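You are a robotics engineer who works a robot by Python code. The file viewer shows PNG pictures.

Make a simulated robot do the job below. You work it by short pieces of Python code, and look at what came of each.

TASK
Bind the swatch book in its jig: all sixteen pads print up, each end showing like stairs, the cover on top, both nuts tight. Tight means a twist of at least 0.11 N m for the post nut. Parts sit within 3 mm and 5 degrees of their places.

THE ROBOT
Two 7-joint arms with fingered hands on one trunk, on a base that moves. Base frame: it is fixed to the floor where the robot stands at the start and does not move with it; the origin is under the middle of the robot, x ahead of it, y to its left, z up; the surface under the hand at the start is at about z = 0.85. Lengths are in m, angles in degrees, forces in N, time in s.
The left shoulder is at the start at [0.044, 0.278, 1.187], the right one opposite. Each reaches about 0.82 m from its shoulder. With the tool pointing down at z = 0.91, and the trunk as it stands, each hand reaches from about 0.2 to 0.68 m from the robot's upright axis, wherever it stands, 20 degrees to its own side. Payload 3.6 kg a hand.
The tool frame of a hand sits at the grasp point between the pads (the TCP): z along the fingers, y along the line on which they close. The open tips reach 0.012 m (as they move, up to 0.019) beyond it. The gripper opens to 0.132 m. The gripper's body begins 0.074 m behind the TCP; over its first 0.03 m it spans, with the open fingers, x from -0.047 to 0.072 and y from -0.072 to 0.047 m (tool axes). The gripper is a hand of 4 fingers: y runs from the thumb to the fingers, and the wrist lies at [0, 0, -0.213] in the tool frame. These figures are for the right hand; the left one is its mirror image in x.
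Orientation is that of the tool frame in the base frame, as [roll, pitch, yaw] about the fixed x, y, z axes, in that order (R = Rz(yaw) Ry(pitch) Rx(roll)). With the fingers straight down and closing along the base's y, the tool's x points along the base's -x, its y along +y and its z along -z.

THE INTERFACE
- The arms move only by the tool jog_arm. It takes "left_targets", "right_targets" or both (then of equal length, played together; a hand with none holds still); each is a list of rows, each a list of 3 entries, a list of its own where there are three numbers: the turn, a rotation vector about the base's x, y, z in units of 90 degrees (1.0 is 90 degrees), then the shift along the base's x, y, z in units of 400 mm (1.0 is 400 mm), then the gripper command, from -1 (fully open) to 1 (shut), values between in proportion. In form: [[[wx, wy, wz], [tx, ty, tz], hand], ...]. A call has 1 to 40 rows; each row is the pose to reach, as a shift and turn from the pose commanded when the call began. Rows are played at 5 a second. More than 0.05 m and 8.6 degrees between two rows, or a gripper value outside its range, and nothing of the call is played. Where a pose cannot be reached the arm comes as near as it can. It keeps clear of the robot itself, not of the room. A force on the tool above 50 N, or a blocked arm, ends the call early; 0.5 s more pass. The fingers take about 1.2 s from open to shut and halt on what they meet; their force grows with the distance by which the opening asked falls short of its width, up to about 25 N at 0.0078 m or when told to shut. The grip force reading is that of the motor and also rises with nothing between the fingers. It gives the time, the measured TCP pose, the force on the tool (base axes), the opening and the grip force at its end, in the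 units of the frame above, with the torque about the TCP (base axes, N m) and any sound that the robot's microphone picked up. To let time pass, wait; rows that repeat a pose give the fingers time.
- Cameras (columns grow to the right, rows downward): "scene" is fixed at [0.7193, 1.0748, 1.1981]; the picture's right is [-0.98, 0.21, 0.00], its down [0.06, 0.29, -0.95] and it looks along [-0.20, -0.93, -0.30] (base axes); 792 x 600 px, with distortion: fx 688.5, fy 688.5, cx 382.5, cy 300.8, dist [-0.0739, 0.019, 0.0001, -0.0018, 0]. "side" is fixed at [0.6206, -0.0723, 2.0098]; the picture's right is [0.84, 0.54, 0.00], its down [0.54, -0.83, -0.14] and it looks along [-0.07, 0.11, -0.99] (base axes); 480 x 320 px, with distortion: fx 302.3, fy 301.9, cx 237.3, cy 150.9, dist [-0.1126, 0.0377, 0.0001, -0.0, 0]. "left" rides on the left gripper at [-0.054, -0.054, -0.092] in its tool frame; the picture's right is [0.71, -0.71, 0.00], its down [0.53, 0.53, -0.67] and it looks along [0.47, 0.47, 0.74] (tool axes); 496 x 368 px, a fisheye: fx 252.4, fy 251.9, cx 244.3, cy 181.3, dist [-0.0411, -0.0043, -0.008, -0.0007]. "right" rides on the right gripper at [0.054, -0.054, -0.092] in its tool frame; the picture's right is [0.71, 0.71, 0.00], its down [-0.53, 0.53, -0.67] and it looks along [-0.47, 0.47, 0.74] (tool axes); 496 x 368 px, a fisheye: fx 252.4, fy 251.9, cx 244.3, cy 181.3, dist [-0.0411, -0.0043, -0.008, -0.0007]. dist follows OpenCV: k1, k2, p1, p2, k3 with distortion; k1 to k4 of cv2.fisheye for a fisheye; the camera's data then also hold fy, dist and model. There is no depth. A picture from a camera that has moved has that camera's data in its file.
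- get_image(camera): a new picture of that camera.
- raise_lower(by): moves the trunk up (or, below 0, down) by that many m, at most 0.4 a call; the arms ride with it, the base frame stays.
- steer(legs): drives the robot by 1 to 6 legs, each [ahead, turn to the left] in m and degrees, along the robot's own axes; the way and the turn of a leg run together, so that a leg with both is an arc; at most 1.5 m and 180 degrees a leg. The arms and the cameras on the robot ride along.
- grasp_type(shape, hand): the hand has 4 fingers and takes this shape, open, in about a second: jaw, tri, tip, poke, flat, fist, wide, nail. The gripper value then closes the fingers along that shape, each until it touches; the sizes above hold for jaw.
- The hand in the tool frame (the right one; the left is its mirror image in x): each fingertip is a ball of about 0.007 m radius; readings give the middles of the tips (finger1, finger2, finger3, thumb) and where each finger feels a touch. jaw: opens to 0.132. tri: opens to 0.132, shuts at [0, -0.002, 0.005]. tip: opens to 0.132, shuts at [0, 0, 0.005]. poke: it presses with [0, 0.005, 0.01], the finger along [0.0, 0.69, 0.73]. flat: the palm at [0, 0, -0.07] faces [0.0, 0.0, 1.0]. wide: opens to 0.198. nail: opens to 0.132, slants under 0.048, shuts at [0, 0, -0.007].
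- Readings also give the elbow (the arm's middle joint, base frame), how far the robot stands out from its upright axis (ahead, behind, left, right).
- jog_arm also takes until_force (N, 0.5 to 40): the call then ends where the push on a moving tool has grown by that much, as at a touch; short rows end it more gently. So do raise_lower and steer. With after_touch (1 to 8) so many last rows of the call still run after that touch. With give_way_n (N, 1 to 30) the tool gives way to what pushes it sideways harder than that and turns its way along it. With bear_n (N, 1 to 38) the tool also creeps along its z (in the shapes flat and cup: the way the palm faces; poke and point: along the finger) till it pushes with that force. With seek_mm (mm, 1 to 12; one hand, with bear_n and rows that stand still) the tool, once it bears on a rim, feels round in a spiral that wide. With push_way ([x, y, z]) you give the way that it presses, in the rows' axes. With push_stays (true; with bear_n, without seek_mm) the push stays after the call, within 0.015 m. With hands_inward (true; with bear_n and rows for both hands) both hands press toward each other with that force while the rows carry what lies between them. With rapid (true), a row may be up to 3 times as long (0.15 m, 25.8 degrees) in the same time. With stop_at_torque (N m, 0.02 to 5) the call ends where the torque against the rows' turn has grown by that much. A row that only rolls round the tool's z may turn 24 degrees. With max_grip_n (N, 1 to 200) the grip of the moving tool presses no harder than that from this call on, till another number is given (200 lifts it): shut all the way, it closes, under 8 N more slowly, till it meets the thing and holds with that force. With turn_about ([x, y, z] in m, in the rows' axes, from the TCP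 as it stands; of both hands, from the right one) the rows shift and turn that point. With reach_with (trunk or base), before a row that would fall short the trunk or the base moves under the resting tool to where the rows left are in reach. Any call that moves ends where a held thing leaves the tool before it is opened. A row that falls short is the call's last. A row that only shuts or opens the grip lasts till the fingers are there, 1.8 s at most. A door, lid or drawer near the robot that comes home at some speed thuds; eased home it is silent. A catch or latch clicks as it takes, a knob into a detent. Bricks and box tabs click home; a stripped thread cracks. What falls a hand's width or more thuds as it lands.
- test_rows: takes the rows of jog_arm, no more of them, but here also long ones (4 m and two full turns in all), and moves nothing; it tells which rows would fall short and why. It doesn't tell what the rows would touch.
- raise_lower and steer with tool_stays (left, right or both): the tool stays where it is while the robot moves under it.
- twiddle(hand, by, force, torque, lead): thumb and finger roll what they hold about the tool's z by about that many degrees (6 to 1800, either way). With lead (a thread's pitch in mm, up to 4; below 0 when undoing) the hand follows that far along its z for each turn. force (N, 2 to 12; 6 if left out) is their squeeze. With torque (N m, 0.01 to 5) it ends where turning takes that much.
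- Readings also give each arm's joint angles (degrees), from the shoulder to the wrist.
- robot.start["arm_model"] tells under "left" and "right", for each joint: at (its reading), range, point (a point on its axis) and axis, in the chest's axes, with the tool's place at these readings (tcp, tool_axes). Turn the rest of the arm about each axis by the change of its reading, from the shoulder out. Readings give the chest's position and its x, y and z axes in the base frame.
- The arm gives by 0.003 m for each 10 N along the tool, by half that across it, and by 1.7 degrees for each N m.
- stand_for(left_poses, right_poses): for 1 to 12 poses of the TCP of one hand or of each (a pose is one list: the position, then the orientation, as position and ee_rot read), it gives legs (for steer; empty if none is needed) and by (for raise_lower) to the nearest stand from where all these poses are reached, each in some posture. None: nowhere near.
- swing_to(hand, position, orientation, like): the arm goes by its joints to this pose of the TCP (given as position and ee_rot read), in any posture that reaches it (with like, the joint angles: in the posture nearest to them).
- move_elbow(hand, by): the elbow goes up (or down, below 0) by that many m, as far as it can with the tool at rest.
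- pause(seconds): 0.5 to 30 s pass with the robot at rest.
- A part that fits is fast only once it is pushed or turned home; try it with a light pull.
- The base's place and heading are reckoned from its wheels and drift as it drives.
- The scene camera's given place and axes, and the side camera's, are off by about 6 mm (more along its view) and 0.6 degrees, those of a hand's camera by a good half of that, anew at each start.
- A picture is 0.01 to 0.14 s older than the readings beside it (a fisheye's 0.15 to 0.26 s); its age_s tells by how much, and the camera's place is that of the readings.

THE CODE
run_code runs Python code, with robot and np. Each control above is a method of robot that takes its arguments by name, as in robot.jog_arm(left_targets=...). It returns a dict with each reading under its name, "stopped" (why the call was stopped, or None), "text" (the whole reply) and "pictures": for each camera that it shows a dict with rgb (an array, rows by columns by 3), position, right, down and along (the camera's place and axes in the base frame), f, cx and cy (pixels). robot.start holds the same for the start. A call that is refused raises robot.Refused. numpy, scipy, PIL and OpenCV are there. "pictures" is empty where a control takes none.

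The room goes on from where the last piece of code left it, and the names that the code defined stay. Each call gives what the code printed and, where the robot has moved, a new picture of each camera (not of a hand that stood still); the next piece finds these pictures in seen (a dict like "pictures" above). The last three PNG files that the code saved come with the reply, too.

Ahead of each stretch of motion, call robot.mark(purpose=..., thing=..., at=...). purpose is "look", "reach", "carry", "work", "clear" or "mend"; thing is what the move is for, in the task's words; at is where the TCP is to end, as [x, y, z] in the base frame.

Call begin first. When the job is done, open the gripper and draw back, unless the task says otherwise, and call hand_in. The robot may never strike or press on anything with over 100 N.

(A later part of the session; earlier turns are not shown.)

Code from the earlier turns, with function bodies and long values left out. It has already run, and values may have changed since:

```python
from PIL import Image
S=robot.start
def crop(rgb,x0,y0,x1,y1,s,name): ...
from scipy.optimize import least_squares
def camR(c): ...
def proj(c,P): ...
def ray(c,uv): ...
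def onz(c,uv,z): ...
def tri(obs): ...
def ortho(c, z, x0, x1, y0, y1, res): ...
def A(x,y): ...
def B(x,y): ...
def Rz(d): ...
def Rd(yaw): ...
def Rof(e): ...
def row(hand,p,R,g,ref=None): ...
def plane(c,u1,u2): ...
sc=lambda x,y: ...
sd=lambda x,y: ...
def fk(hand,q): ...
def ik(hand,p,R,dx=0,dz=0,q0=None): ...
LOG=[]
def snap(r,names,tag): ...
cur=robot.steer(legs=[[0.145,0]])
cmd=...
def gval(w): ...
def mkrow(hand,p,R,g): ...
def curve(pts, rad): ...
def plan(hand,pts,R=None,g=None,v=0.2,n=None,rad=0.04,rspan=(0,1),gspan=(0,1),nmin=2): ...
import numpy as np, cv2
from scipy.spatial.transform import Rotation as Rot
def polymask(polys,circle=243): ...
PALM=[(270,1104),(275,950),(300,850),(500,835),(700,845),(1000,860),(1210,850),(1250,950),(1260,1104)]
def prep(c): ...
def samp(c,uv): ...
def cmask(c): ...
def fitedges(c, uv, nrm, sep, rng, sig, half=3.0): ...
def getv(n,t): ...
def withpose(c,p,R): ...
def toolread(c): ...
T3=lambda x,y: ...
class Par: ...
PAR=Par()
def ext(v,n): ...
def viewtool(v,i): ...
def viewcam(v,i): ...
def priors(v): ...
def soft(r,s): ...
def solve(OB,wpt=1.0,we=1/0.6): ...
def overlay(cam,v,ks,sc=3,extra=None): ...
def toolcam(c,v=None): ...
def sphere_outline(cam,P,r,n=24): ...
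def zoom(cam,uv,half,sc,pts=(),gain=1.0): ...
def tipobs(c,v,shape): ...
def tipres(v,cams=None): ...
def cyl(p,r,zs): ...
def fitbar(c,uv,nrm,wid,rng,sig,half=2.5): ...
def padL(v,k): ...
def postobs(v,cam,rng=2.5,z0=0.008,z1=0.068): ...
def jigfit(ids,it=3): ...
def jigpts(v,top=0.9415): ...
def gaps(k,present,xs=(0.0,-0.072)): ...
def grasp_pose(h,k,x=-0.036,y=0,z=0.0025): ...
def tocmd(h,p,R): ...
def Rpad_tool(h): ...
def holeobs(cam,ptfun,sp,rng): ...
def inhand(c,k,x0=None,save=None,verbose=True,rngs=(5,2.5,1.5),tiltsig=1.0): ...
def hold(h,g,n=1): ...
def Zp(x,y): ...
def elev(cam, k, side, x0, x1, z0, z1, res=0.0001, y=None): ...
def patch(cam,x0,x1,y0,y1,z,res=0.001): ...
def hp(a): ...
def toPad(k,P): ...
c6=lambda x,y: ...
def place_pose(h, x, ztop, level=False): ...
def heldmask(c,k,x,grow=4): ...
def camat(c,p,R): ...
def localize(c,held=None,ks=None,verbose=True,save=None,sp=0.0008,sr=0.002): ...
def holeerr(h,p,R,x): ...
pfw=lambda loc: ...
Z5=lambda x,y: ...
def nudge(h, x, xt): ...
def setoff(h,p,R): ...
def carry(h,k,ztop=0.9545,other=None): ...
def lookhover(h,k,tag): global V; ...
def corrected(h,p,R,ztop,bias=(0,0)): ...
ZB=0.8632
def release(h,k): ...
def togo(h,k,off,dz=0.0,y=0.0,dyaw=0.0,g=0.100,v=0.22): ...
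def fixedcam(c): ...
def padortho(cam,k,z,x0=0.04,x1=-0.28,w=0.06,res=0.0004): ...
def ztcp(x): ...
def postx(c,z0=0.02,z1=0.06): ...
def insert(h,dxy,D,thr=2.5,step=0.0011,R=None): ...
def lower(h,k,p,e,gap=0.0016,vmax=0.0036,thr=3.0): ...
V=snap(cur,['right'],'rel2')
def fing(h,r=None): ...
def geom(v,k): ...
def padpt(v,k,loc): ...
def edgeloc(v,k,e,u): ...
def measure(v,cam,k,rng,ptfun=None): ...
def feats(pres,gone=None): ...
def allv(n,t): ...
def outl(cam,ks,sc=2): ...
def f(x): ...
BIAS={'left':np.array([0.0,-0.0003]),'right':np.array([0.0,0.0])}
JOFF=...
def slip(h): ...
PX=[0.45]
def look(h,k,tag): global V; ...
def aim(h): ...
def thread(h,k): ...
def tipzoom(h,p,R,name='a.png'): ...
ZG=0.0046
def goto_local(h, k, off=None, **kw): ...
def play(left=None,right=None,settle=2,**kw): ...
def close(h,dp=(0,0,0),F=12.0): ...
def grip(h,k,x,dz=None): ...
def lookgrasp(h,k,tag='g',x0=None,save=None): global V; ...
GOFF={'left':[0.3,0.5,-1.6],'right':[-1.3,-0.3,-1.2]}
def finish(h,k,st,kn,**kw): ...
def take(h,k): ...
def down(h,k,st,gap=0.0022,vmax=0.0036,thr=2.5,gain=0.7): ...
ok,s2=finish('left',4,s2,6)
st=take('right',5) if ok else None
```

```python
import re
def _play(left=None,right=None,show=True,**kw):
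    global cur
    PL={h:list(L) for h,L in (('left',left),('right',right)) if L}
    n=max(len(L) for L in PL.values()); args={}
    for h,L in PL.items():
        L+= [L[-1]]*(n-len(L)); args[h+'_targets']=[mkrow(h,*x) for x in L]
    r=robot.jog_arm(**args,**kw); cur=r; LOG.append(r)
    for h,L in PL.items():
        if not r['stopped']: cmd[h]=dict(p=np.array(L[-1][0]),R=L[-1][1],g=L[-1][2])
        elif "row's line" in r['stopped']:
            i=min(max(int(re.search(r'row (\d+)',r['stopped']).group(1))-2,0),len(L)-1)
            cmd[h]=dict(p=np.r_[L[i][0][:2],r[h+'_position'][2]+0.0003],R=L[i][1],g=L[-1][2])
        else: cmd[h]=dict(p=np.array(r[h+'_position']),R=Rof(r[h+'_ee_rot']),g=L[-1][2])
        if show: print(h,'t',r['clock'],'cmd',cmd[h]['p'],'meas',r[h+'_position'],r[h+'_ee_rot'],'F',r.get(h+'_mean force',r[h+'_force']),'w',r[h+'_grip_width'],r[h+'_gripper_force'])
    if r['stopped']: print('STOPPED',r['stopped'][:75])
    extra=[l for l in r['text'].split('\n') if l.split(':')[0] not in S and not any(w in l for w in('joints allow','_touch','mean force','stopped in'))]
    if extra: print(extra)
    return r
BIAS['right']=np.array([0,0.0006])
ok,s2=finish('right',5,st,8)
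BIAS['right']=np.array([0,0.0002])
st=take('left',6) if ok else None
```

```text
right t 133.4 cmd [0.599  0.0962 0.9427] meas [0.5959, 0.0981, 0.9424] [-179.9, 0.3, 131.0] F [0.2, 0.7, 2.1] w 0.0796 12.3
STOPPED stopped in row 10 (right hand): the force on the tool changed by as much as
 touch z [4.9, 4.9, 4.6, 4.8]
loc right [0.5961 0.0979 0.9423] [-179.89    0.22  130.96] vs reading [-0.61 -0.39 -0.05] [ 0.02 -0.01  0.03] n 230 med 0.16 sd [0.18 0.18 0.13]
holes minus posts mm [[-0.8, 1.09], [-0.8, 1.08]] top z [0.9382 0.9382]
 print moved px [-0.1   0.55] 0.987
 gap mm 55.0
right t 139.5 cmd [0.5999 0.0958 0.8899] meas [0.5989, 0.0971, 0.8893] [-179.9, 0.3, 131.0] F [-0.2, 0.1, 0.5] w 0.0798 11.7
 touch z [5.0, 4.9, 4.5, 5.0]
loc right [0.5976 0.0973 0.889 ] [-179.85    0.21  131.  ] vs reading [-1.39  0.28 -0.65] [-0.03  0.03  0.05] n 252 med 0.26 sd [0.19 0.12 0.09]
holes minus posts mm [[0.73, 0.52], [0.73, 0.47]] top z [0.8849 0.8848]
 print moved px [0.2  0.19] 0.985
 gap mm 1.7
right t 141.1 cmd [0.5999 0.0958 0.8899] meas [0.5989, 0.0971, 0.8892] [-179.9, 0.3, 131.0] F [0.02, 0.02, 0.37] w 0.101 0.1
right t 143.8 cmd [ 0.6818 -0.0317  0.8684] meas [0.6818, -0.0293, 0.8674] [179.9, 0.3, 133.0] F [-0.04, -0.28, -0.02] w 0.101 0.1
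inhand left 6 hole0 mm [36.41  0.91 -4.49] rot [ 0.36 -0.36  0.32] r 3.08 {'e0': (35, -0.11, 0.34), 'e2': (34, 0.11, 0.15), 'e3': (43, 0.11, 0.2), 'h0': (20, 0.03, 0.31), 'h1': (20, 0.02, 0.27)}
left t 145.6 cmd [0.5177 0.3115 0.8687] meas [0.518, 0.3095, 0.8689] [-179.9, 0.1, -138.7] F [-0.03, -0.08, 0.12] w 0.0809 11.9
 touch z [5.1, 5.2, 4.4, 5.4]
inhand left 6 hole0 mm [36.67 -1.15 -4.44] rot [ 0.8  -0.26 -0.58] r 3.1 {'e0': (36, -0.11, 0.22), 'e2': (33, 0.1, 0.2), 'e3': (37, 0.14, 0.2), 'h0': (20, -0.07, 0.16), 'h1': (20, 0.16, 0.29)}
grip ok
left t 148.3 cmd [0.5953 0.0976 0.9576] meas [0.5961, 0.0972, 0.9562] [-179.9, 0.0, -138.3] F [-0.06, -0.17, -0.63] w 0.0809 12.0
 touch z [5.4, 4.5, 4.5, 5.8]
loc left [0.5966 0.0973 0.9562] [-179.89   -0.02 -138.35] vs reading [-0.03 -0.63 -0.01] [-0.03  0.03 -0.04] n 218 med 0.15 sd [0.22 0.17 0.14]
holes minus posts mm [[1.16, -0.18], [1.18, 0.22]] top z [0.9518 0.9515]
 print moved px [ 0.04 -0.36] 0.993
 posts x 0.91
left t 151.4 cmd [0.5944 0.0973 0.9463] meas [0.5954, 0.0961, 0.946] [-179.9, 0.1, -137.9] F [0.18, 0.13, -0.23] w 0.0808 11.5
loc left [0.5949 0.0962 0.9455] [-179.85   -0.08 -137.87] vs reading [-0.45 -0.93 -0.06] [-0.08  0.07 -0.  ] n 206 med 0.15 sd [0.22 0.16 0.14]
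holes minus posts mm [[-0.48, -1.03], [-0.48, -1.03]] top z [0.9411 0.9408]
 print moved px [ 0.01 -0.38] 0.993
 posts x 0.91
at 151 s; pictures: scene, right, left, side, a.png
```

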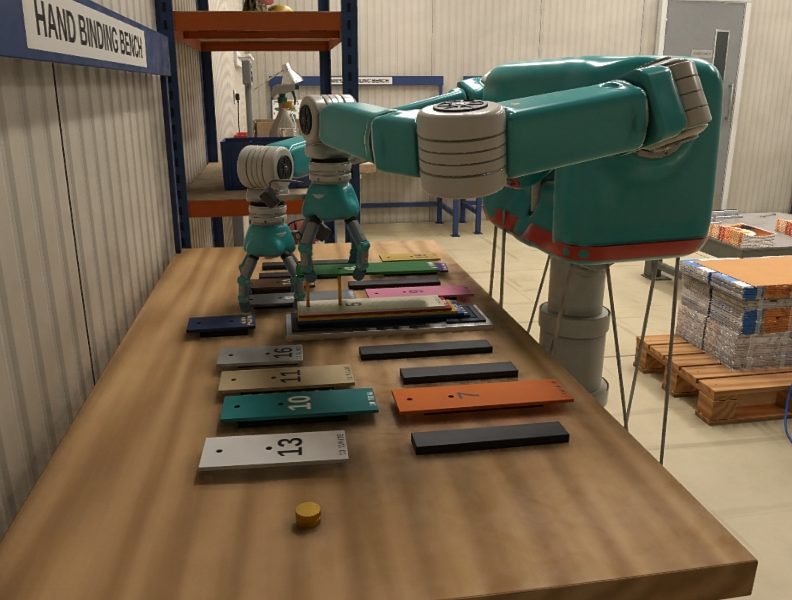

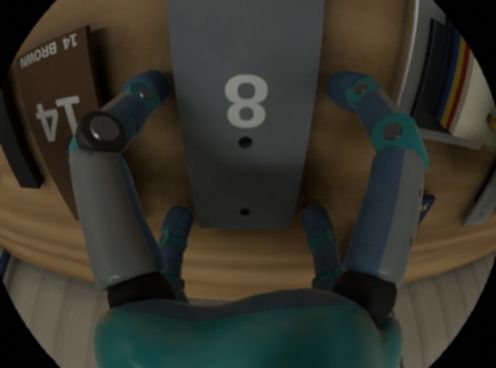

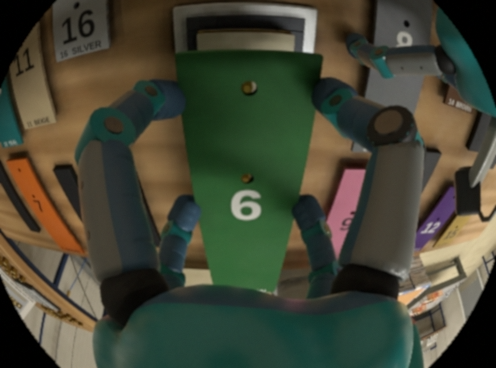

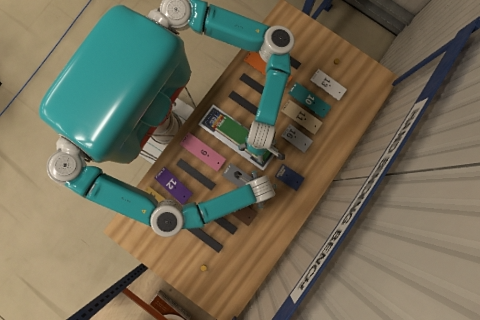

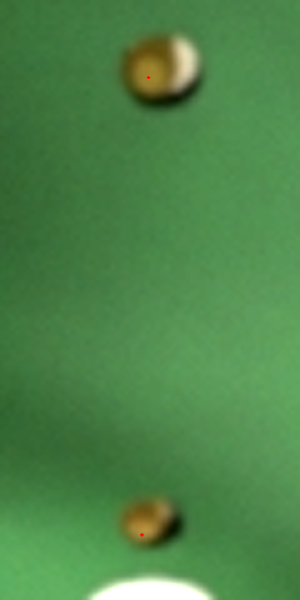

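```python
def tipzoom(h,p,R,name='a.png'):
    cam=camat(V[h],p,R); Pp=padpt(PAR.v,0,[[0,0,0],[-0.0482,0,0]]); ims=[]
    for P in Pp:
        th=np.arange(8)*np.pi/4; ring=np.stack([P[0]+0.0015*np.cos(th),P[1]+0.0015*np.sin(th),0*th+0.9424],1)
        ims.append(zoom(cam,proj(cam,np.r_[P[:2],0.9424])[0],14,10,[(ring,(0,255,255))],2.0))
    Image.fromarray(np.hstack(ims)).save(name)
BIAS['left']=np.array([-0.0003,0.0002])
ok,s2=finish('left',6,st,7)
BIAS['left']=np.array([-0.0003,-0.0001])
st=take('left',7) if ok else None
```

```text
left t 153.7 cmd [0.5949 0.0981 0.9435] meas [0.5948, 0.0979, 0.9432] [-179.9, 0.1, -137.9] F [-0.5, -0.2, 0.2] w 0.0806 11.4
STOPPED stopped in row 9 (left hand): the force on the tool changed by as much as w
 touch z [4.2, 5.0, 4.9, 4.8]
loc left [0.5957 0.0976 0.9423] [-179.87   -0.06 -137.88] vs reading [ 0.58 -0.95 -0.14] [-0.1   0.05  0.02] n 204 med 0.15 sd [0.23 0.16 0.13]
holes minus posts mm [[0.28, 0.45], [0.28, 0.46]] top z [0.9379 0.9376]
 print moved px [ 0.08 -0.26] 0.993
 gap mm 50.7
left t 159.2 cmd [0.5948 0.0979 0.895 ] meas [0.5958, 0.0969, 0.8946] [-179.9, 0.1, -137.9] F [-0.1, 0.0, -0.6] w 0.0798 12.2
 touch z [5.4, 4.8, 5.4, 4.6]
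loc left [0.5954 0.0968 0.893 ] [-179.89   -0.13 -137.73] vs reading [ 0.37 -0.28 -0.68] [-0.12  0.18  0.09] n 240 med 0.19 sd [0.16 0.1  0.1 ]
holes minus posts mm [[-0.04, -0.3], [-0.04, -0.41]] top z [0.8886 0.8884]
 print moved px [ 0.2  -0.24] 0.735
 gap mm 1.4
left t 160.7 cmd [0.5948 0.0979 0.895 ] meas [0.5959, 0.097, 0.8947] [-179.9, 0.1, -137.9] F [-0.07, -0.26, -0.04] w 0.101 0.1
left t 164.7 cmd [0.5129 0.397  0.8688] meas [0.5134, 0.3972, 0.8674] [-179.9, 0.0, -138.7] F [0.34, 0.16, -0.18] w 0.101 0.1
inhand left 7 hole0 mm [36.37  0.17 -4.14] rot [ 0.47 -0.28  0.34] r 3.04 {'e0': (32, -0.09, 0.41), 'e2': (36, -0.01, 0.18), 'e3': (40, 0.11, 0.24), 'h0': (20, -0.04, 0.2), 'h1': (20, 0.14, 0.14)}
left t 166.5 cmd [0.5129 0.397  0.8688] meas [0.5134, 0.3972, 0.8673] [-179.9, 0.0, -138.7] F [0.03, 0.11, 0.14] w 0.0805 11.8
 touch z [5.1, 4.9, 4.1, 5.0]
inhand left 7 hole0 mm [36.08 -0.92 -3.9 ] rot [ 0.52 -0.22 -0.42] r 3.05 {'e0': (31, -0.11, 0.47), 'e2': (33, 0.06, 0.16), 'e3': (38, 0.13, 0.29), 'h0': (20, -0.02, 0.2), 'h1': (20, 0.09, 0.2)}
grip ok
left t 170.2 cmd [0.5953 0.0974 0.9569] meas [0.5952, 0.0968, 0.9564] [-179.9, 0.1, -138.4] F [0.13, -0.38, -0.17] w 0.0801 11.8
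 touch z [5.2, 5.5, 4.7, 4.8]
loc left [0.5948 0.097  0.9555] [-179.8    -0.08 -138.4 ] vs reading [-0.3 -0.7 -0.1] [-0.12  0.04 -0.04] n 169 med 0.16 sd [0.24 0.18 0.15]
holes minus posts mm [[-1.23, -0.31], [-1.21, 0.0]] top z [0.9516 0.9514]
 print moved px [ 0.22 -0.56] 0.962
 posts x 1.06
left t 173.3 cmd [0.5964 0.0975 0.9458] meas [0.5969, 0.0965, 0.9458] [-179.9, -0.1, -137.8] F [0.06, 0.1, -0.26] w 0.0801 12.4
loc left [0.5964 0.0962 0.9452] [-179.86   -0.14 -137.9 ] vs reading [ 0.18 -0.75 -0.4 ] [-0.05  0.01 -0.06] n 161 med 0.14 sd [0.22 0.17 0.14]
holes minus posts mm [[0.41, -0.79], [0.4, -0.89]] top z [0.9413 0.9411]
 print moved px [ 0.23 -0.64] 0.955
 posts x 0.91
at 173 s; pictures: scene, side, a.png
```

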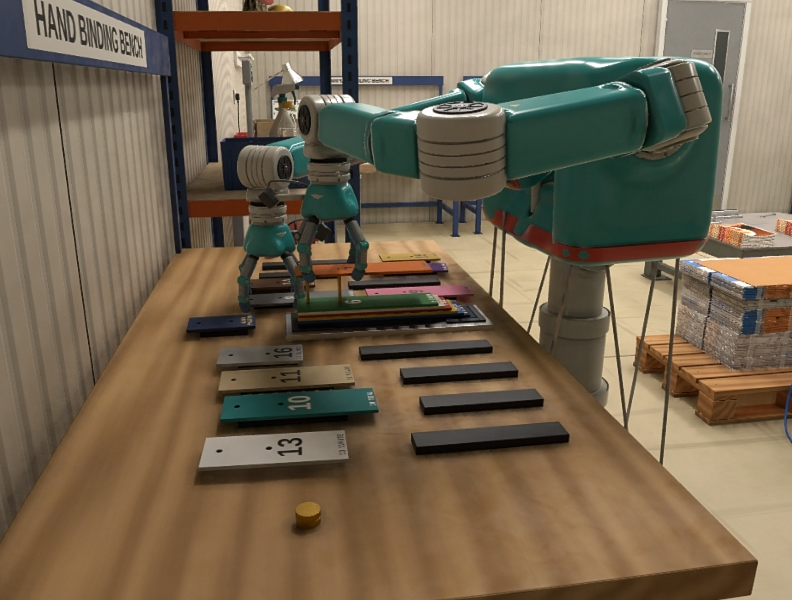

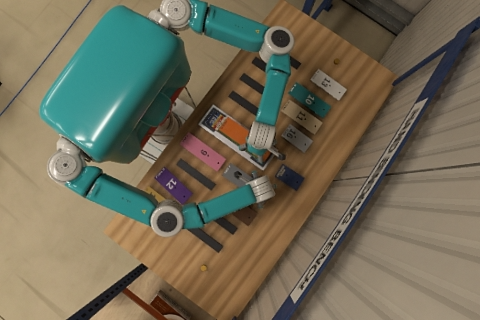

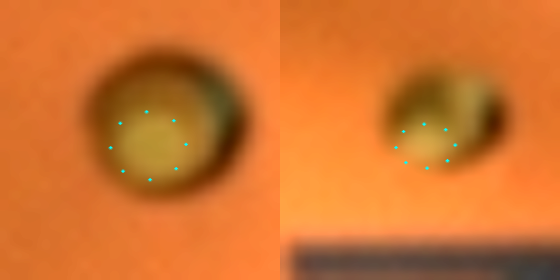

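```python
def down(h,k,st,d0=None,gap=0.0024,vmax=0.0036,thr=2.5):
    for attempt in range(4):
        p,R,e,Ph=st; c=cmd[h]; d=np.array(d0)*1e-3 if (attempt==0 and d0 is not None) else (0.6 if Ph[0,2]>0.939 else 0.9)*(aim(h)-e.mean(0))
        D=Ph[0,2]-(ZB+0.004*k+gap); creep=max(min(D,Ph[0,2]-0.9350),0)
        nc=int(np.ceil(creep/0.0006)); w=([0,0] if Ph[0,2]<0.939 else [])+([creep/nc]*nc if nc else []); D2=D-creep
        if D2>0.0003:
            n=1
            while True:
                ww=np.minimum(vmax,np.minimum(0.001+0.0005*np.arange(n),0.0011*(n-np.arange(n))))
                if ww.sum()>=D2: break
                n+=1
            w+=list(ww*D2/ww.sum())
        u=np.cumsum(w); L=[(c['p']+[d[0]*min(1,(i+1)/2),d[1]*min(1,(i+1)/2),-a],c['R'],c['g']) for i,a in enumerate(u)]
        r=play(**{h:L},until_force=thr,settle=1); fing(h)
        p,R,e,Ph,sl=look(h,k,'d'); g=Ph[0,2]-(ZB+0.004*k); print(' gap mm',round(g*1000,1),'off',((p-cmd[h]['p'])*1000).round(1)); st=(p,R,e,Ph)
        t=r.get(h+'_touch'); held=t is not None and all(a is not None for a in t)
        if not held or (sl>2.0 and Ph[0,2]>0.93): return False,st
        if g<0.0045 and Ph[0,2]<0.9368: return True,st
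        if not r['stopped']: return False,st
    return False,st
def finish(h,k,st,kn,d0=None,**kw):
    ok,s2=down(h,k,st,d0)
    if not ok: print('NOT DOWN'); return False,s2
    release(h,k)
    if kn: play(**{h:togo(h,kn,GOFF[h],**kw)})
    return True,s2
BIAS['left']=np.array([-0.0005,-0.0002])
ok,s2=finish('left',7,st,10,d0=(-0.4,0.15),dz=0.016,y=0.001,g=0.096)
st=take('right',8) if ok else None
```

```text
left t 180.3 cmd [0.596  0.0976 0.8988] meas [0.5974, 0.0976, 0.8985] [-179.9, -0.1, -137.8] F [0.8, -0.5, 0.1] w 0.0795 12.2
STOPPED stopped in row 27 (left hand): the force on the tool changed by as much as 
 touch z [4.7, 4.7, 5.0, 4.4]
loc left [0.5963 0.0969 0.8972] [-179.93   -0.19 -137.8 ] vs reading [ 0.01 -1.04 -0.37] [-0.03  0.16 -0.01] n 235 med 0.14 sd [0.14 0.1  0.1 ]
holes minus posts mm [[0.34, 0.0], [0.33, -0.18]] top z [0.8933 0.8932]
 print moved px [ 1.06 -1.25] 0.766
 gap mm 2.1 off [ 0.3 -0.7 -1.6]
left t 182.0 cmd [0.596  0.0976 0.8988] meas [0.5974, 0.0976, 0.8985] [-179.9, -0.1, -137.8] F [0.17, 0.09, -0.15] w 0.1 0.1
left t 185.5 cmd [0.7041 0.3769 0.885 ] meas [0.7039, 0.3773, 0.8839] [-179.7, 0.0, -138.9] F [0.04, -0.17, -0.33] w 0.0952 0.1
inhand right 8 hole0 mm [36.17 -1.49 -5.64] rot [ 0.3   0.26 -0.13] r 2.95 {'e0': (21, 0.11, 0.16), 'e2': (42, -0.07, 0.16), 'e3': (38, -0.0, 0.24), 'h0': (20, 0.01, 0.23), 'h1': (20, 0.03, 0.3)}
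right t 187.5 cmd [ 0.6818 -0.0317  0.8674] meas [0.6812, -0.0302, 0.8668] [179.9, 0.2, 133.0] F [-0.13, -0.21, -0.04] w 0.0802 11.9
 touch z [5.4, 4.6, 5.5, 5.2]
inhand right 8 hole0 mm [35.66 -0.25 -4.37] rot [0.51 0.   0.68] r 2.94 {'e0': (21, -0.05, 0.11), 'e2': (38, -0.02, 0.15), 'e3': (38, 0.03, 0.23), 'h0': (20, 0.03, 0.16), 'h1': (20, -0.04, 0.33)}
grip ok
right t 190.9 cmd [0.5985 0.0971 0.9573] meas [0.5959, 0.0976, 0.9573] [179.8, 0.3, 131.2] F [0.06, -0.21, -0.48] w 0.0803 11.9
 touch z [4.9, 4.9, 4.0, 4.7]
loc right [0.5946 0.0989 0.9577] [179.73   0.27 131.29] vs reading [-0.86  0.87  0.68] [ 0.   -0.06  0.09] n 184 med 0.14 sd [0.21 0.21 0.16]
holes minus posts mm [[-1.73, 2.19], [-1.75, 1.84]] top z [0.9536 0.9533]
 print moved px [0.11 0.17] 0.992
 posts x 1.21
right t 192.2 cmd [0.6007 0.0953 0.9541] meas [0.5988, 0.096, 0.9549] [179.7, 0.3, 130.6] F [0.02, -0.13, -0.2] w 0.0803 11.7
loc right [0.5977 0.0969 0.9538] [179.79   0.28 130.76] vs reading [-0.97  0.27 -0.46] [ 0.   -0.03  0.11] n 179 med 0.12 sd [0.2  0.2  0.16]
holes minus posts mm [[1.29, -0.21], [1.3, -0.11]] top z [0.9497 0.9494]
 print moved px [0.16 0.13] 0.991
 posts x 1.21
right t 194.9 cmd [0.6001 0.0956 0.945 ] meas [0.5994, 0.0955, 0.9441] [179.7, 0.3, 130.6] F [-0.13, -0.17, -0.43] w 0.0802 12.4
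loc right [0.5974 0.0968 0.9443] [179.78   0.29 130.76] vs reading [-1.44  0.86 -0.05] [0.02 0.02 0.1 ] n 183 med 0.13 sd [0.19 0.2  0.15]
holes minus posts mm [[0.97, -0.33], [0.98, -0.23]] top z [0.9401 0.9398]
 print moved px [ 0.51 -0.01] 0.992
 posts x 1.06
at 195 s; pictures: scene, right, left, side, a.png
```

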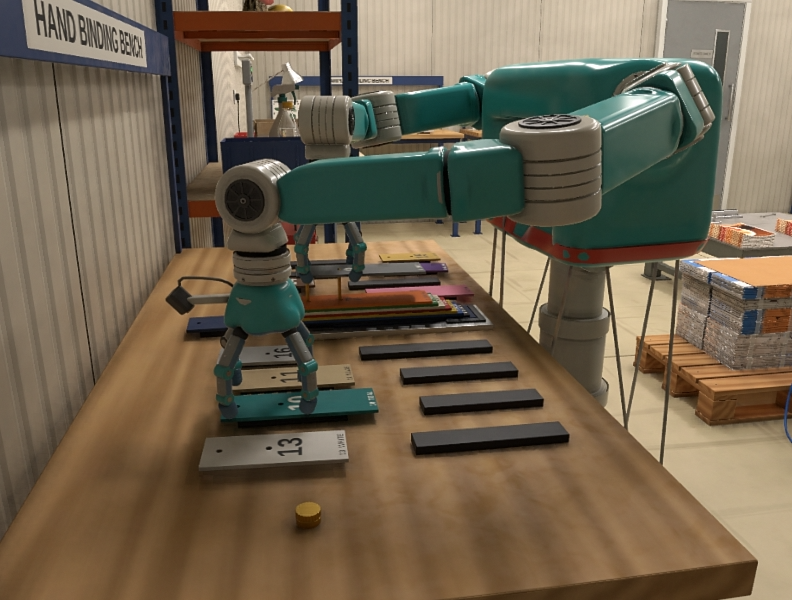

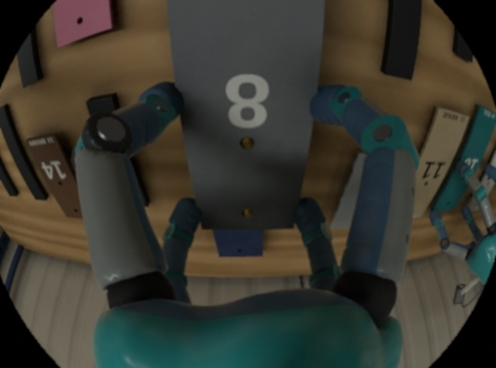

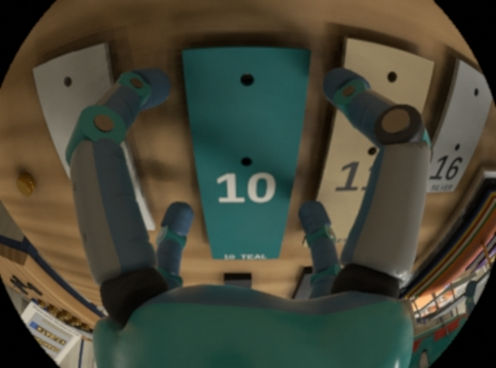

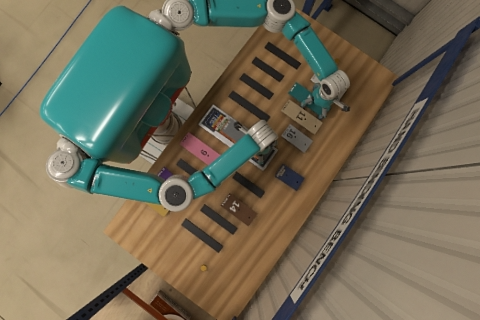

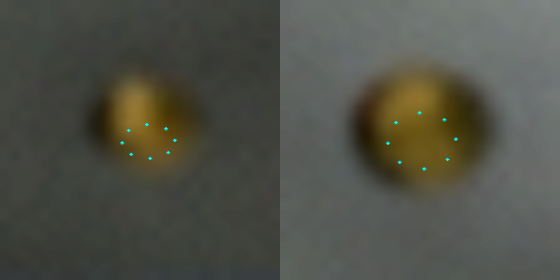

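```python
def aim(h): return BIAS[h]+[np.clip((PX[0]-0.3)*1e-3,-0.0005,0.0008),0]
GOFF['right'][:2]=[-2.0,1.0]; JOFF['right'][0]=np.array([-0.0029,0.0013,-0.0005])
ok,s2=finish('right',8,st,9,d0=(-0.1,0.25))
st=take('right',9) if ok else None
```

```text
right t 200.2 cmd [0.6    0.0958 0.9024] meas [0.599, 0.0974, 0.9033] [179.7, 0.3, 130.6] F [-0.3, 0.9, 0.0] w 0.0802 12.0
 touch z [4.6, 5.7, 5.5, 5.3]
loc right [0.598  0.0968 0.9026] [179.81   0.26 130.79] vs reading [-1.02 -0.25 -0.93] [-0.02  0.02  0.12] n 241 med 0.23 sd [0.18 0.12 0.12]
holes minus posts mm [[1.55, -0.27], [1.56, -0.2]] top z [0.8984 0.8982]
 print moved px [ 0.61 -0.16] 0.991
 gap mm 3.2 off [-2.   1.   0.1]
right t 201.8 cmd [0.6    0.0958 0.9024] meas [0.599, 0.0977, 0.9028] [179.7, 0.3, 130.6] F [0.13, 0.03, -0.24] w 0.102 0.1
right t 204.5 cmd [ 0.4709 -0.0222  0.868 ] meas [0.4692, -0.021, 0.8655] [179.8, 0.2, 131.8] F [0.46, -0.08, -0.22] w 0.102 0.1
inhand right 9 hole0 mm [37.59  0.87 -3.92] rot [ 0.51  0.55 -0.23] r 3.12 {'e0': (21, -0.07, 0.29), 'e2': (39, -0.01, 0.08), 'e3': (40, -0.02, 0.27), 'h0': (20, -0.12, 0.22), 'h1': (20, 0.08, 0.27)}
right t 206.4 cmd [ 0.4709 -0.0222  0.8688] meas [0.4692, -0.0207, 0.866] [179.8, 0.2, 131.8] F [0.37, -0.4, 0.13] w 0.0802 12.0
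 touch z [5.1, 4.9, 4.3, 4.9]
inhand right 9 hole0 mm [36.47 -0.31 -3.13] rot [ 0.55  0.43 -0.  ] r 3.09 {'e0': (19, -0.01, 0.26), 'e2': (36, -0.05, 0.13), 'e3': (37, 0.0, 0.2), 'h0': (20, -0.01, 0.15), 'h1': (20, -0.03, 0.27)}
GRIP DOUBTFUL
at 206 s; pictures: scene, right, side
```

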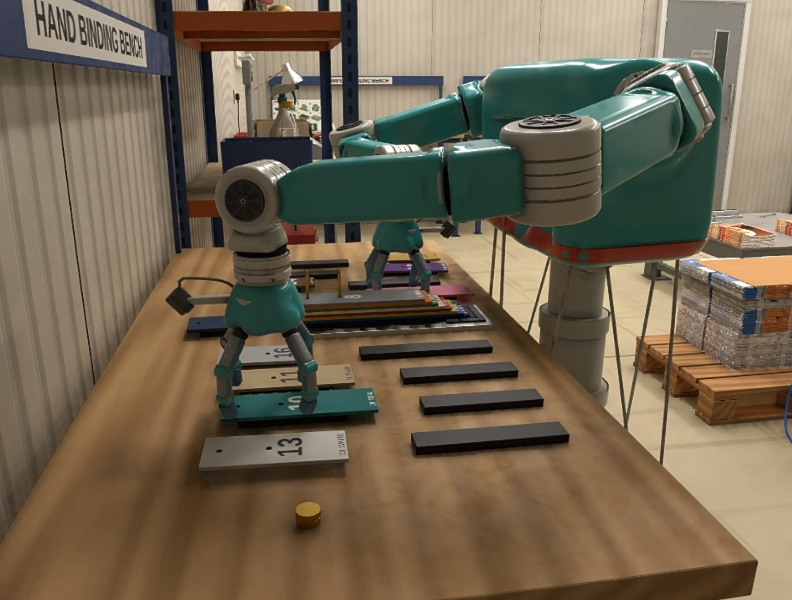

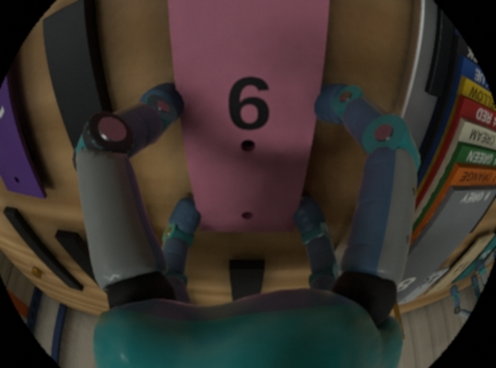

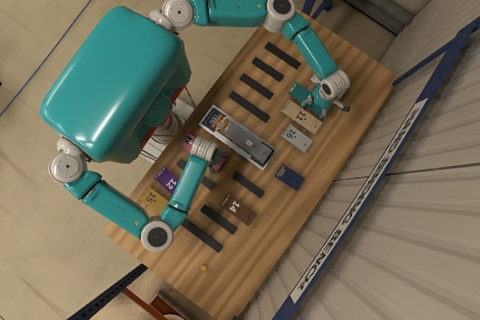

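```python
st=thread('right',9)
```

```text
right t 209.3 cmd [0.5985 0.0954 0.9551] meas [0.5974, 0.0968, 0.9528] [179.8, 0.2, 131.8] F [-0.4, -0.24, -0.55] w 0.0796 12.2
 touch z [4.6, 5.5, 5.3, 4.5]
loc right [0.5975 0.0974 0.9533] [179.78   0.32 131.85] vs reading [-0.75  0.26  0.7 ] [-0.03 -0.07  0.06] n 160 med 0.13 sd [0.31 0.25 0.22]
holes minus posts mm [[1.9, 0.92], [1.89, 0.68]] top z [0.9504 0.9505]
 print moved px [0.11 0.16] 0.998
 posts x 1.21
right t 212.2 cmd [0.5976 0.0949 0.9452] meas [0.5966, 0.0958, 0.9437] [179.9, 0.3, 131.2] F [0.12, 0.19, -0.39] w 0.0796 12.5
loc right [0.5958 0.0962 0.9442] [179.82   0.31 131.31] vs reading [-0.69  0.27  0.46] [ 0.02 -0.05  0.09] n 162 med 0.13 sd [0.28 0.24 0.22]
holes minus posts mm [[0.26, -0.65], [0.27, -0.44]] top z [0.9413 0.9414]
 print moved px [0.13 0.2 ] 0.998
 posts x 1.06
at 212 s; pictures: scene, right, side, a.png
```

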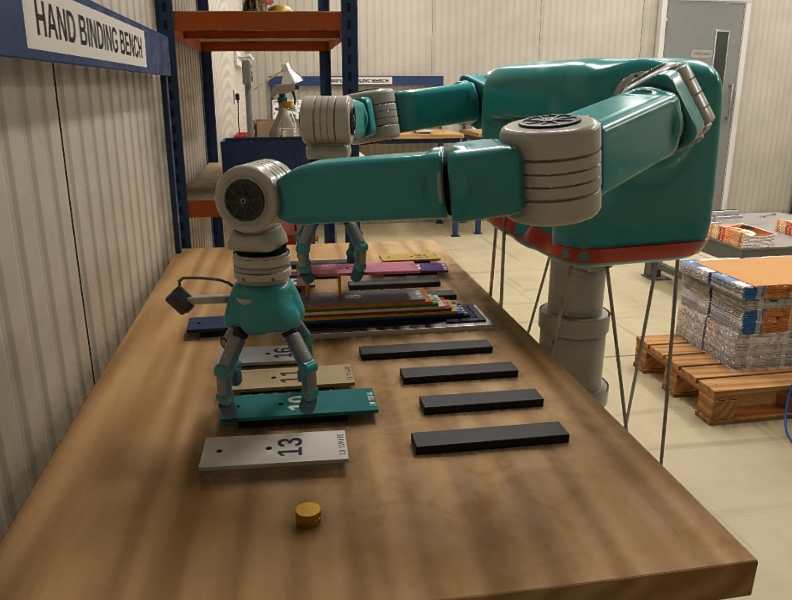

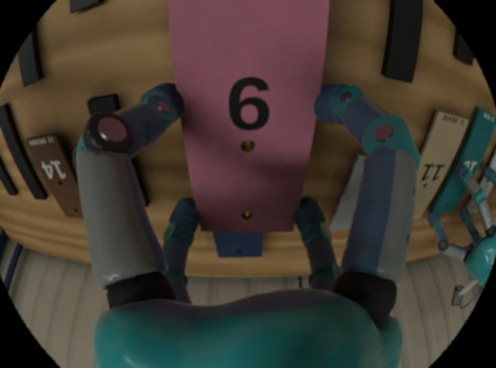

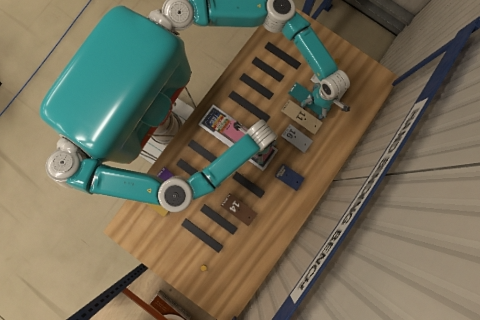

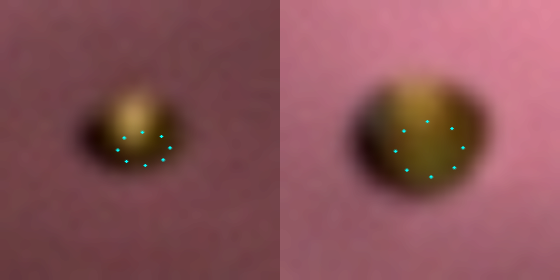

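```python
def reach_ok(h,L):
    t=robot.test_rows(**{h+'_targets':[mkrow(h,*x) for x in L]})['text'].split('\n')[0]
    if 'every row' not in t: print(t)
    return 'every row' in t
def finish(h,k,st,kn,d0=None,**kw):
    ok,s2=down(h,k,st,d0)
    if not ok: print('NOT DOWN'); return False,s2
    release(h,k)
    if kn:
        L=togo(h,kn,GOFF[h],**kw)
        if not reach_ok(h,L): return False,s2
        play(**{h:L})
    return True,s2
GOFF['right'][2]=-2.0
ok,s2=finish('right',9,st,12,d0=(0.25,0.4))
if ok:
    v=PAR.v; print(gaps(10,[11,13]))
    x=lookgrasp('left',10,'p'); print(cur['left_fingertips'])
    pl,Rl=nudge('left',x,np.array([0.036,-0.0012,-0.0045,0,0,x[5]])); print(pl-cmd['left']['p'])
    p0=cmd['left']['p']; pl[:2]=p0[:2]+0.6*(pl[:2]-p0[:2])
    if abs(x[5])<0.012:
        robot.mark(purpose='reach',thing='pad 10',at=[float(a) for a in pl])
        r=play(left=plan('left',[np.r_[pl[:2],p0[2]-0.004],pl],n=5,rad=0.004))
        x=lookgrasp('left',10,'g',save='a.png')
```

```text
right t 214.7 cmd [0.5979 0.0953 0.9412] meas [0.5976, 0.0958, 0.9409] [179.9, 0.3, 131.2] F [0.3, -1.3, -0.3] w 0.0414 12.4
STOPPED stopped in row 10 (right hand): the force on the tool changed by as much as
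 touch z None
loc right [0.5961 0.0968 0.9407] [179.87   0.24 131.33] vs reading [-1.39  1.    0.46] [0.02 0.02 0.08] n 132 med 0.14 sd [0.37 0.3  0.27]
holes minus posts mm [[0.49, -0.06], [0.5, 0.13]] top z [0.9378 0.9379]
 ecc failed
 gap mm 38.6 off [-1.8  1.5 -0.5]
NOT DOWN
at 215 s; pictures: scene, right, side
```

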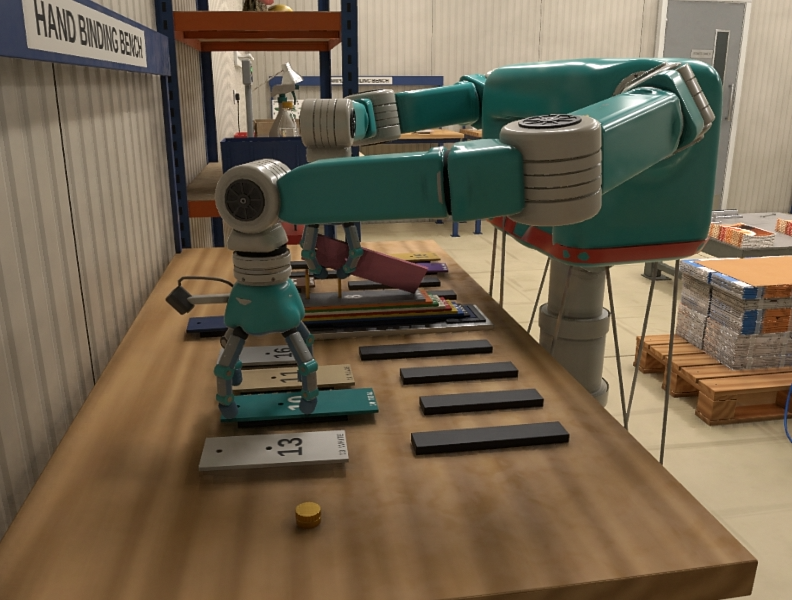

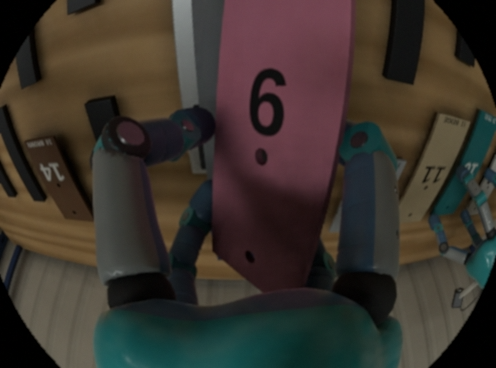

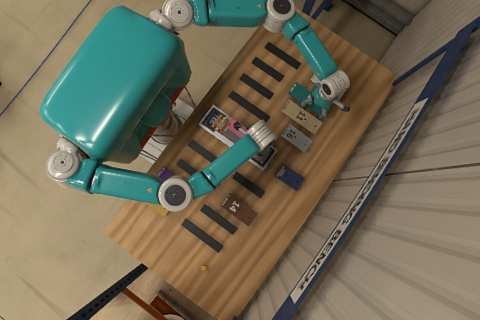

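```python
print({k:cur[k] for k in cur if k.startswith('right_') and 'joint' not in k})
V=snap(cur,['right','scene','side'],'pop9')
Image.fromarray(zoom(V['right'],(244,160),160,3,[],1.8)).save('a.png')
Image.fromarray(zoom(V['scene'],(375,275),90,7,[],1.7)[250:1050]).save('b.png')
```

```text
{'right_position': [0.5976, 0.0958, 0.9409], 'right_ee_rot': [179.9, 0.3, 131.2], 'right_force': [0.3, -1.3, -0.3], 'right_wrist_torque': [0.02, -0.01, -0.02], 'right_grip_width': 0.0414, 'right_gripper_force': 12.4, 'right_shape': 'jaw', 'right_fingertips': [[0.0153, 0.0001, -0.0008], [0.0001, 0.0143, -0.0014], [-0.0147, 0.0001, 0.0004], [0.0004, -0.021, 0.0012]], 'right_elbow': [0.4771, -0.169, 1.1532]}
at 215 s; pictures: a.png, b.png
```

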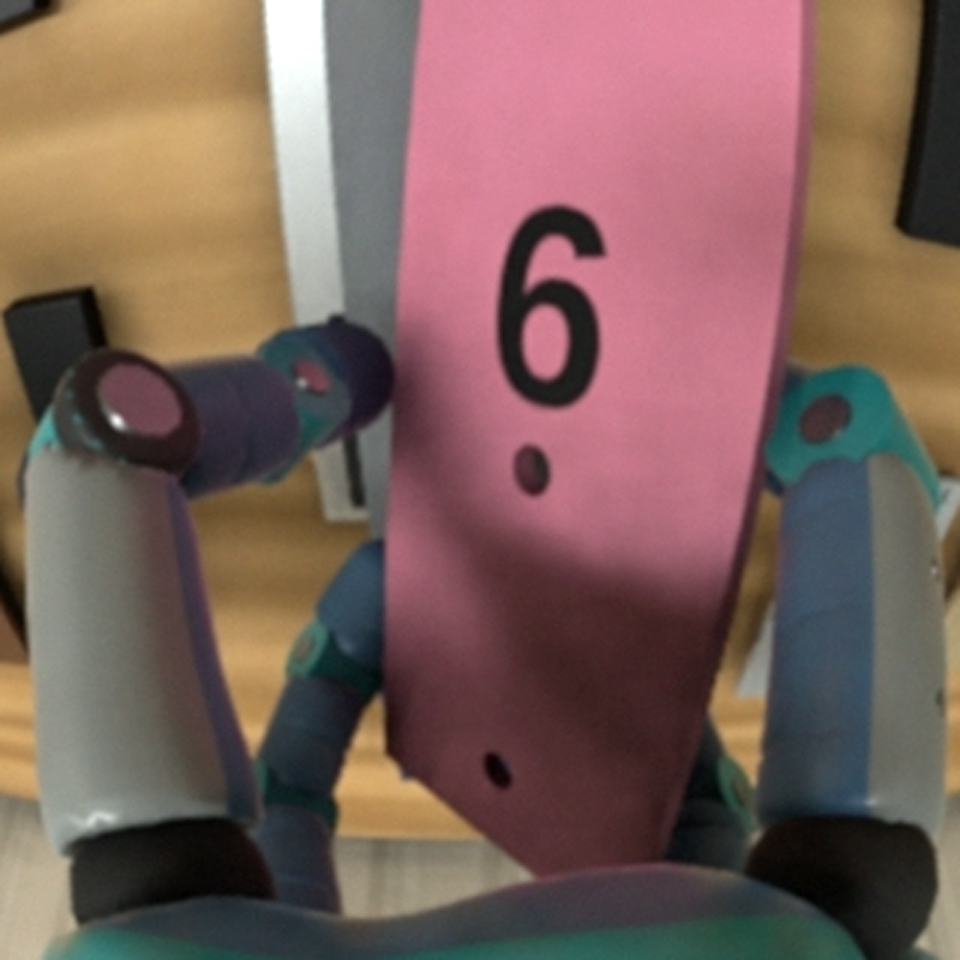

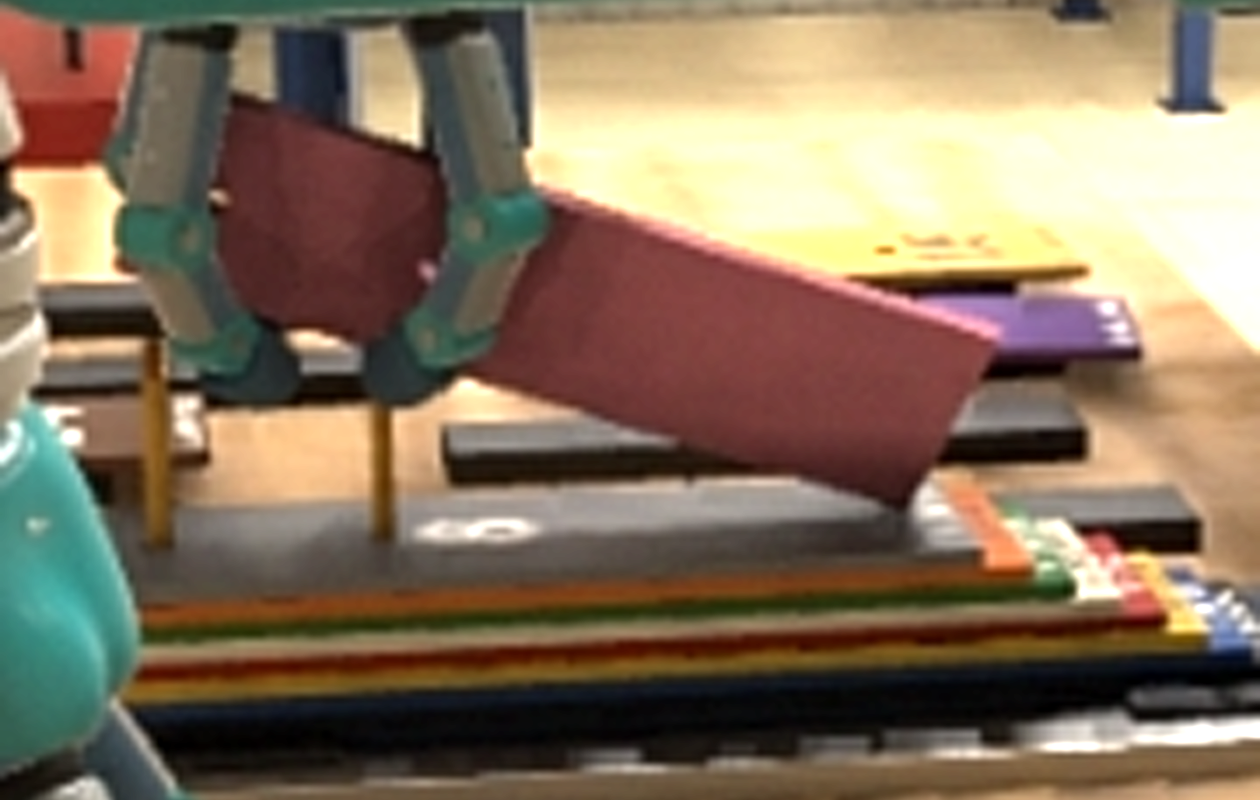

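```python
c=dict(V['right']); c['mask']=polymask([PALM]); p,R=localize(V['right'],ks=[14,11,10,101,102,105,108,106]); hc=camat(c,p,R); cs=fixedcam(V['scene']); Rn=Rpad_tool('right')
Z3=lambda x,y:[84+(x+.5)/3-.5,(y+.5)/3-.5]; Z7=lambda x,y:[285+(x+.5)/7-.5,185+(y+250+.5)/7-.5]
L9=padL(PAR.v,9)
oh=[([0,0,0],Z3(497,771)),([-0.0482,0,0],Z3(532,470)),([0.016,-0.029,0],Z3(386,752))]
os_=[([0.016-L9,0.029,-0.004],Z7(1003,342)),([0.016-L9,-0.029,-0.004],Z7(908,512)),([-0.0482,0,-0.002],Z7(428,269)),([0,0,-0.002],Z7(218,197))]
def pw(x,loc): return p+(np.atleast_2d(loc)@Rot.from_rotvec(x[3:6]).as_matrix().T+x[:3])@Rn.T@R.T
f=lambda x:np.r_[(proj(hc,pw(x,[a for a,_ in oh]))-[b for _,b in oh]).ravel(),(proj(cs,pw(x,[a for a,_ in os_]))-[b for _,b in os_]).ravel()]
s=least_squares(f,[0.03,0.005,0.03,0.9,-0.3,0],x_scale=1e-3); x9=s.x; print(x9,s.fun.round(1)); print(Rot.from_rotvec(x9[3:]).as_euler('xyz',degrees=True))
Rp=Rot.from_rotvec(x9[3:6]).as_matrix()
for sy in(1,-1): print((np.array([[a,sy*0.029,-0.002] for a in(0.016,-0.02,-0.05,-0.08,0.016-L9)])@Rp.T+x9[:3])*1000)
print('COM',(np.array([0.016-L9/2,0,-0.002])@Rp.T+x9[:3])*1000, p)
```

```text
loc right [0.5961 0.0968 0.9407] [179.88   0.24 131.32] vs reading [-1.41  1.01  0.44] [0.01 0.02 0.07] n 119 med 0.13 sd [0.38 0.33 0.28]
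[ 0.0237  0.0002  0.0331  0.9036 -0.3286  0.0588] [-0.7  1.2  0.5 -1.5  0.6 -0.5 -1.8  0.6 -0.4 -1.4  0.1 -0.8 -1.4  0.1]
[ 53.0581 -17.7391  -5.2527]
[[  33.9308   18.3729   58.9414]
 [  -0.2135   21.512    47.9728]
 [ -28.6672   24.1278   38.8323]
 [ -57.1208   26.7437   29.6918]
 [-136.9395   34.0817    4.0508]]
[[  44.8043  -17.632    14.7892]
 [  10.6599  -14.493     3.8206]
 [ -17.7937  -11.8771   -5.3199]
 [ -46.2474   -9.2613  -14.4604]
 [-126.066    -1.9232  -40.1014]]
COM [-46.0676   8.2249   9.42  ] [0.5961 0.0968 0.9407]
at 215 s; pictures: none, as the robot has not moved
```

```python
pf_,Rf_=grasp_pose('right',9,x=-0.036,y=-0.006,z=ZG); pf_=pf_-np.array([-0.0018,0.0012,-0.002])
robot.mark(purpose='mend',thing='pad 9',at=[float(a) for a in pf_])
c=cmd['right']; r=play(right=plan('right',[c['p']+[0,0,0.04]],v=0.05)); print(cur['right_fingertips'])
V=snap(cur,['right','scene'],'pop9b')
Image.fromarray(np.hstack([zoom(V['right'],(244,160),160,2,[],1.8),zoom(V['scene'],(370,255),80,4,[],1.7)])).save('a.png')
```

```text
right t 215.5 cmd [0.5976 0.0962 0.9405] meas [0.5976, 0.0962, 0.9405] [179.9, 0.3, 131.2] F [0.8, -0.1, -0.9] w 0.0718 0.1
STOPPED stopped in row 2 (right hand): the held thing left the tool; the commanded 
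[[0.0426, -0.0006, 0.0053], [-0.0007, 0.0421, 0.0053], [-0.0415, -0.0006, 0.0049], [0.0003, -0.0426, 0.0041]]
at 216 s; pictures: scene, right, side, a.png
```

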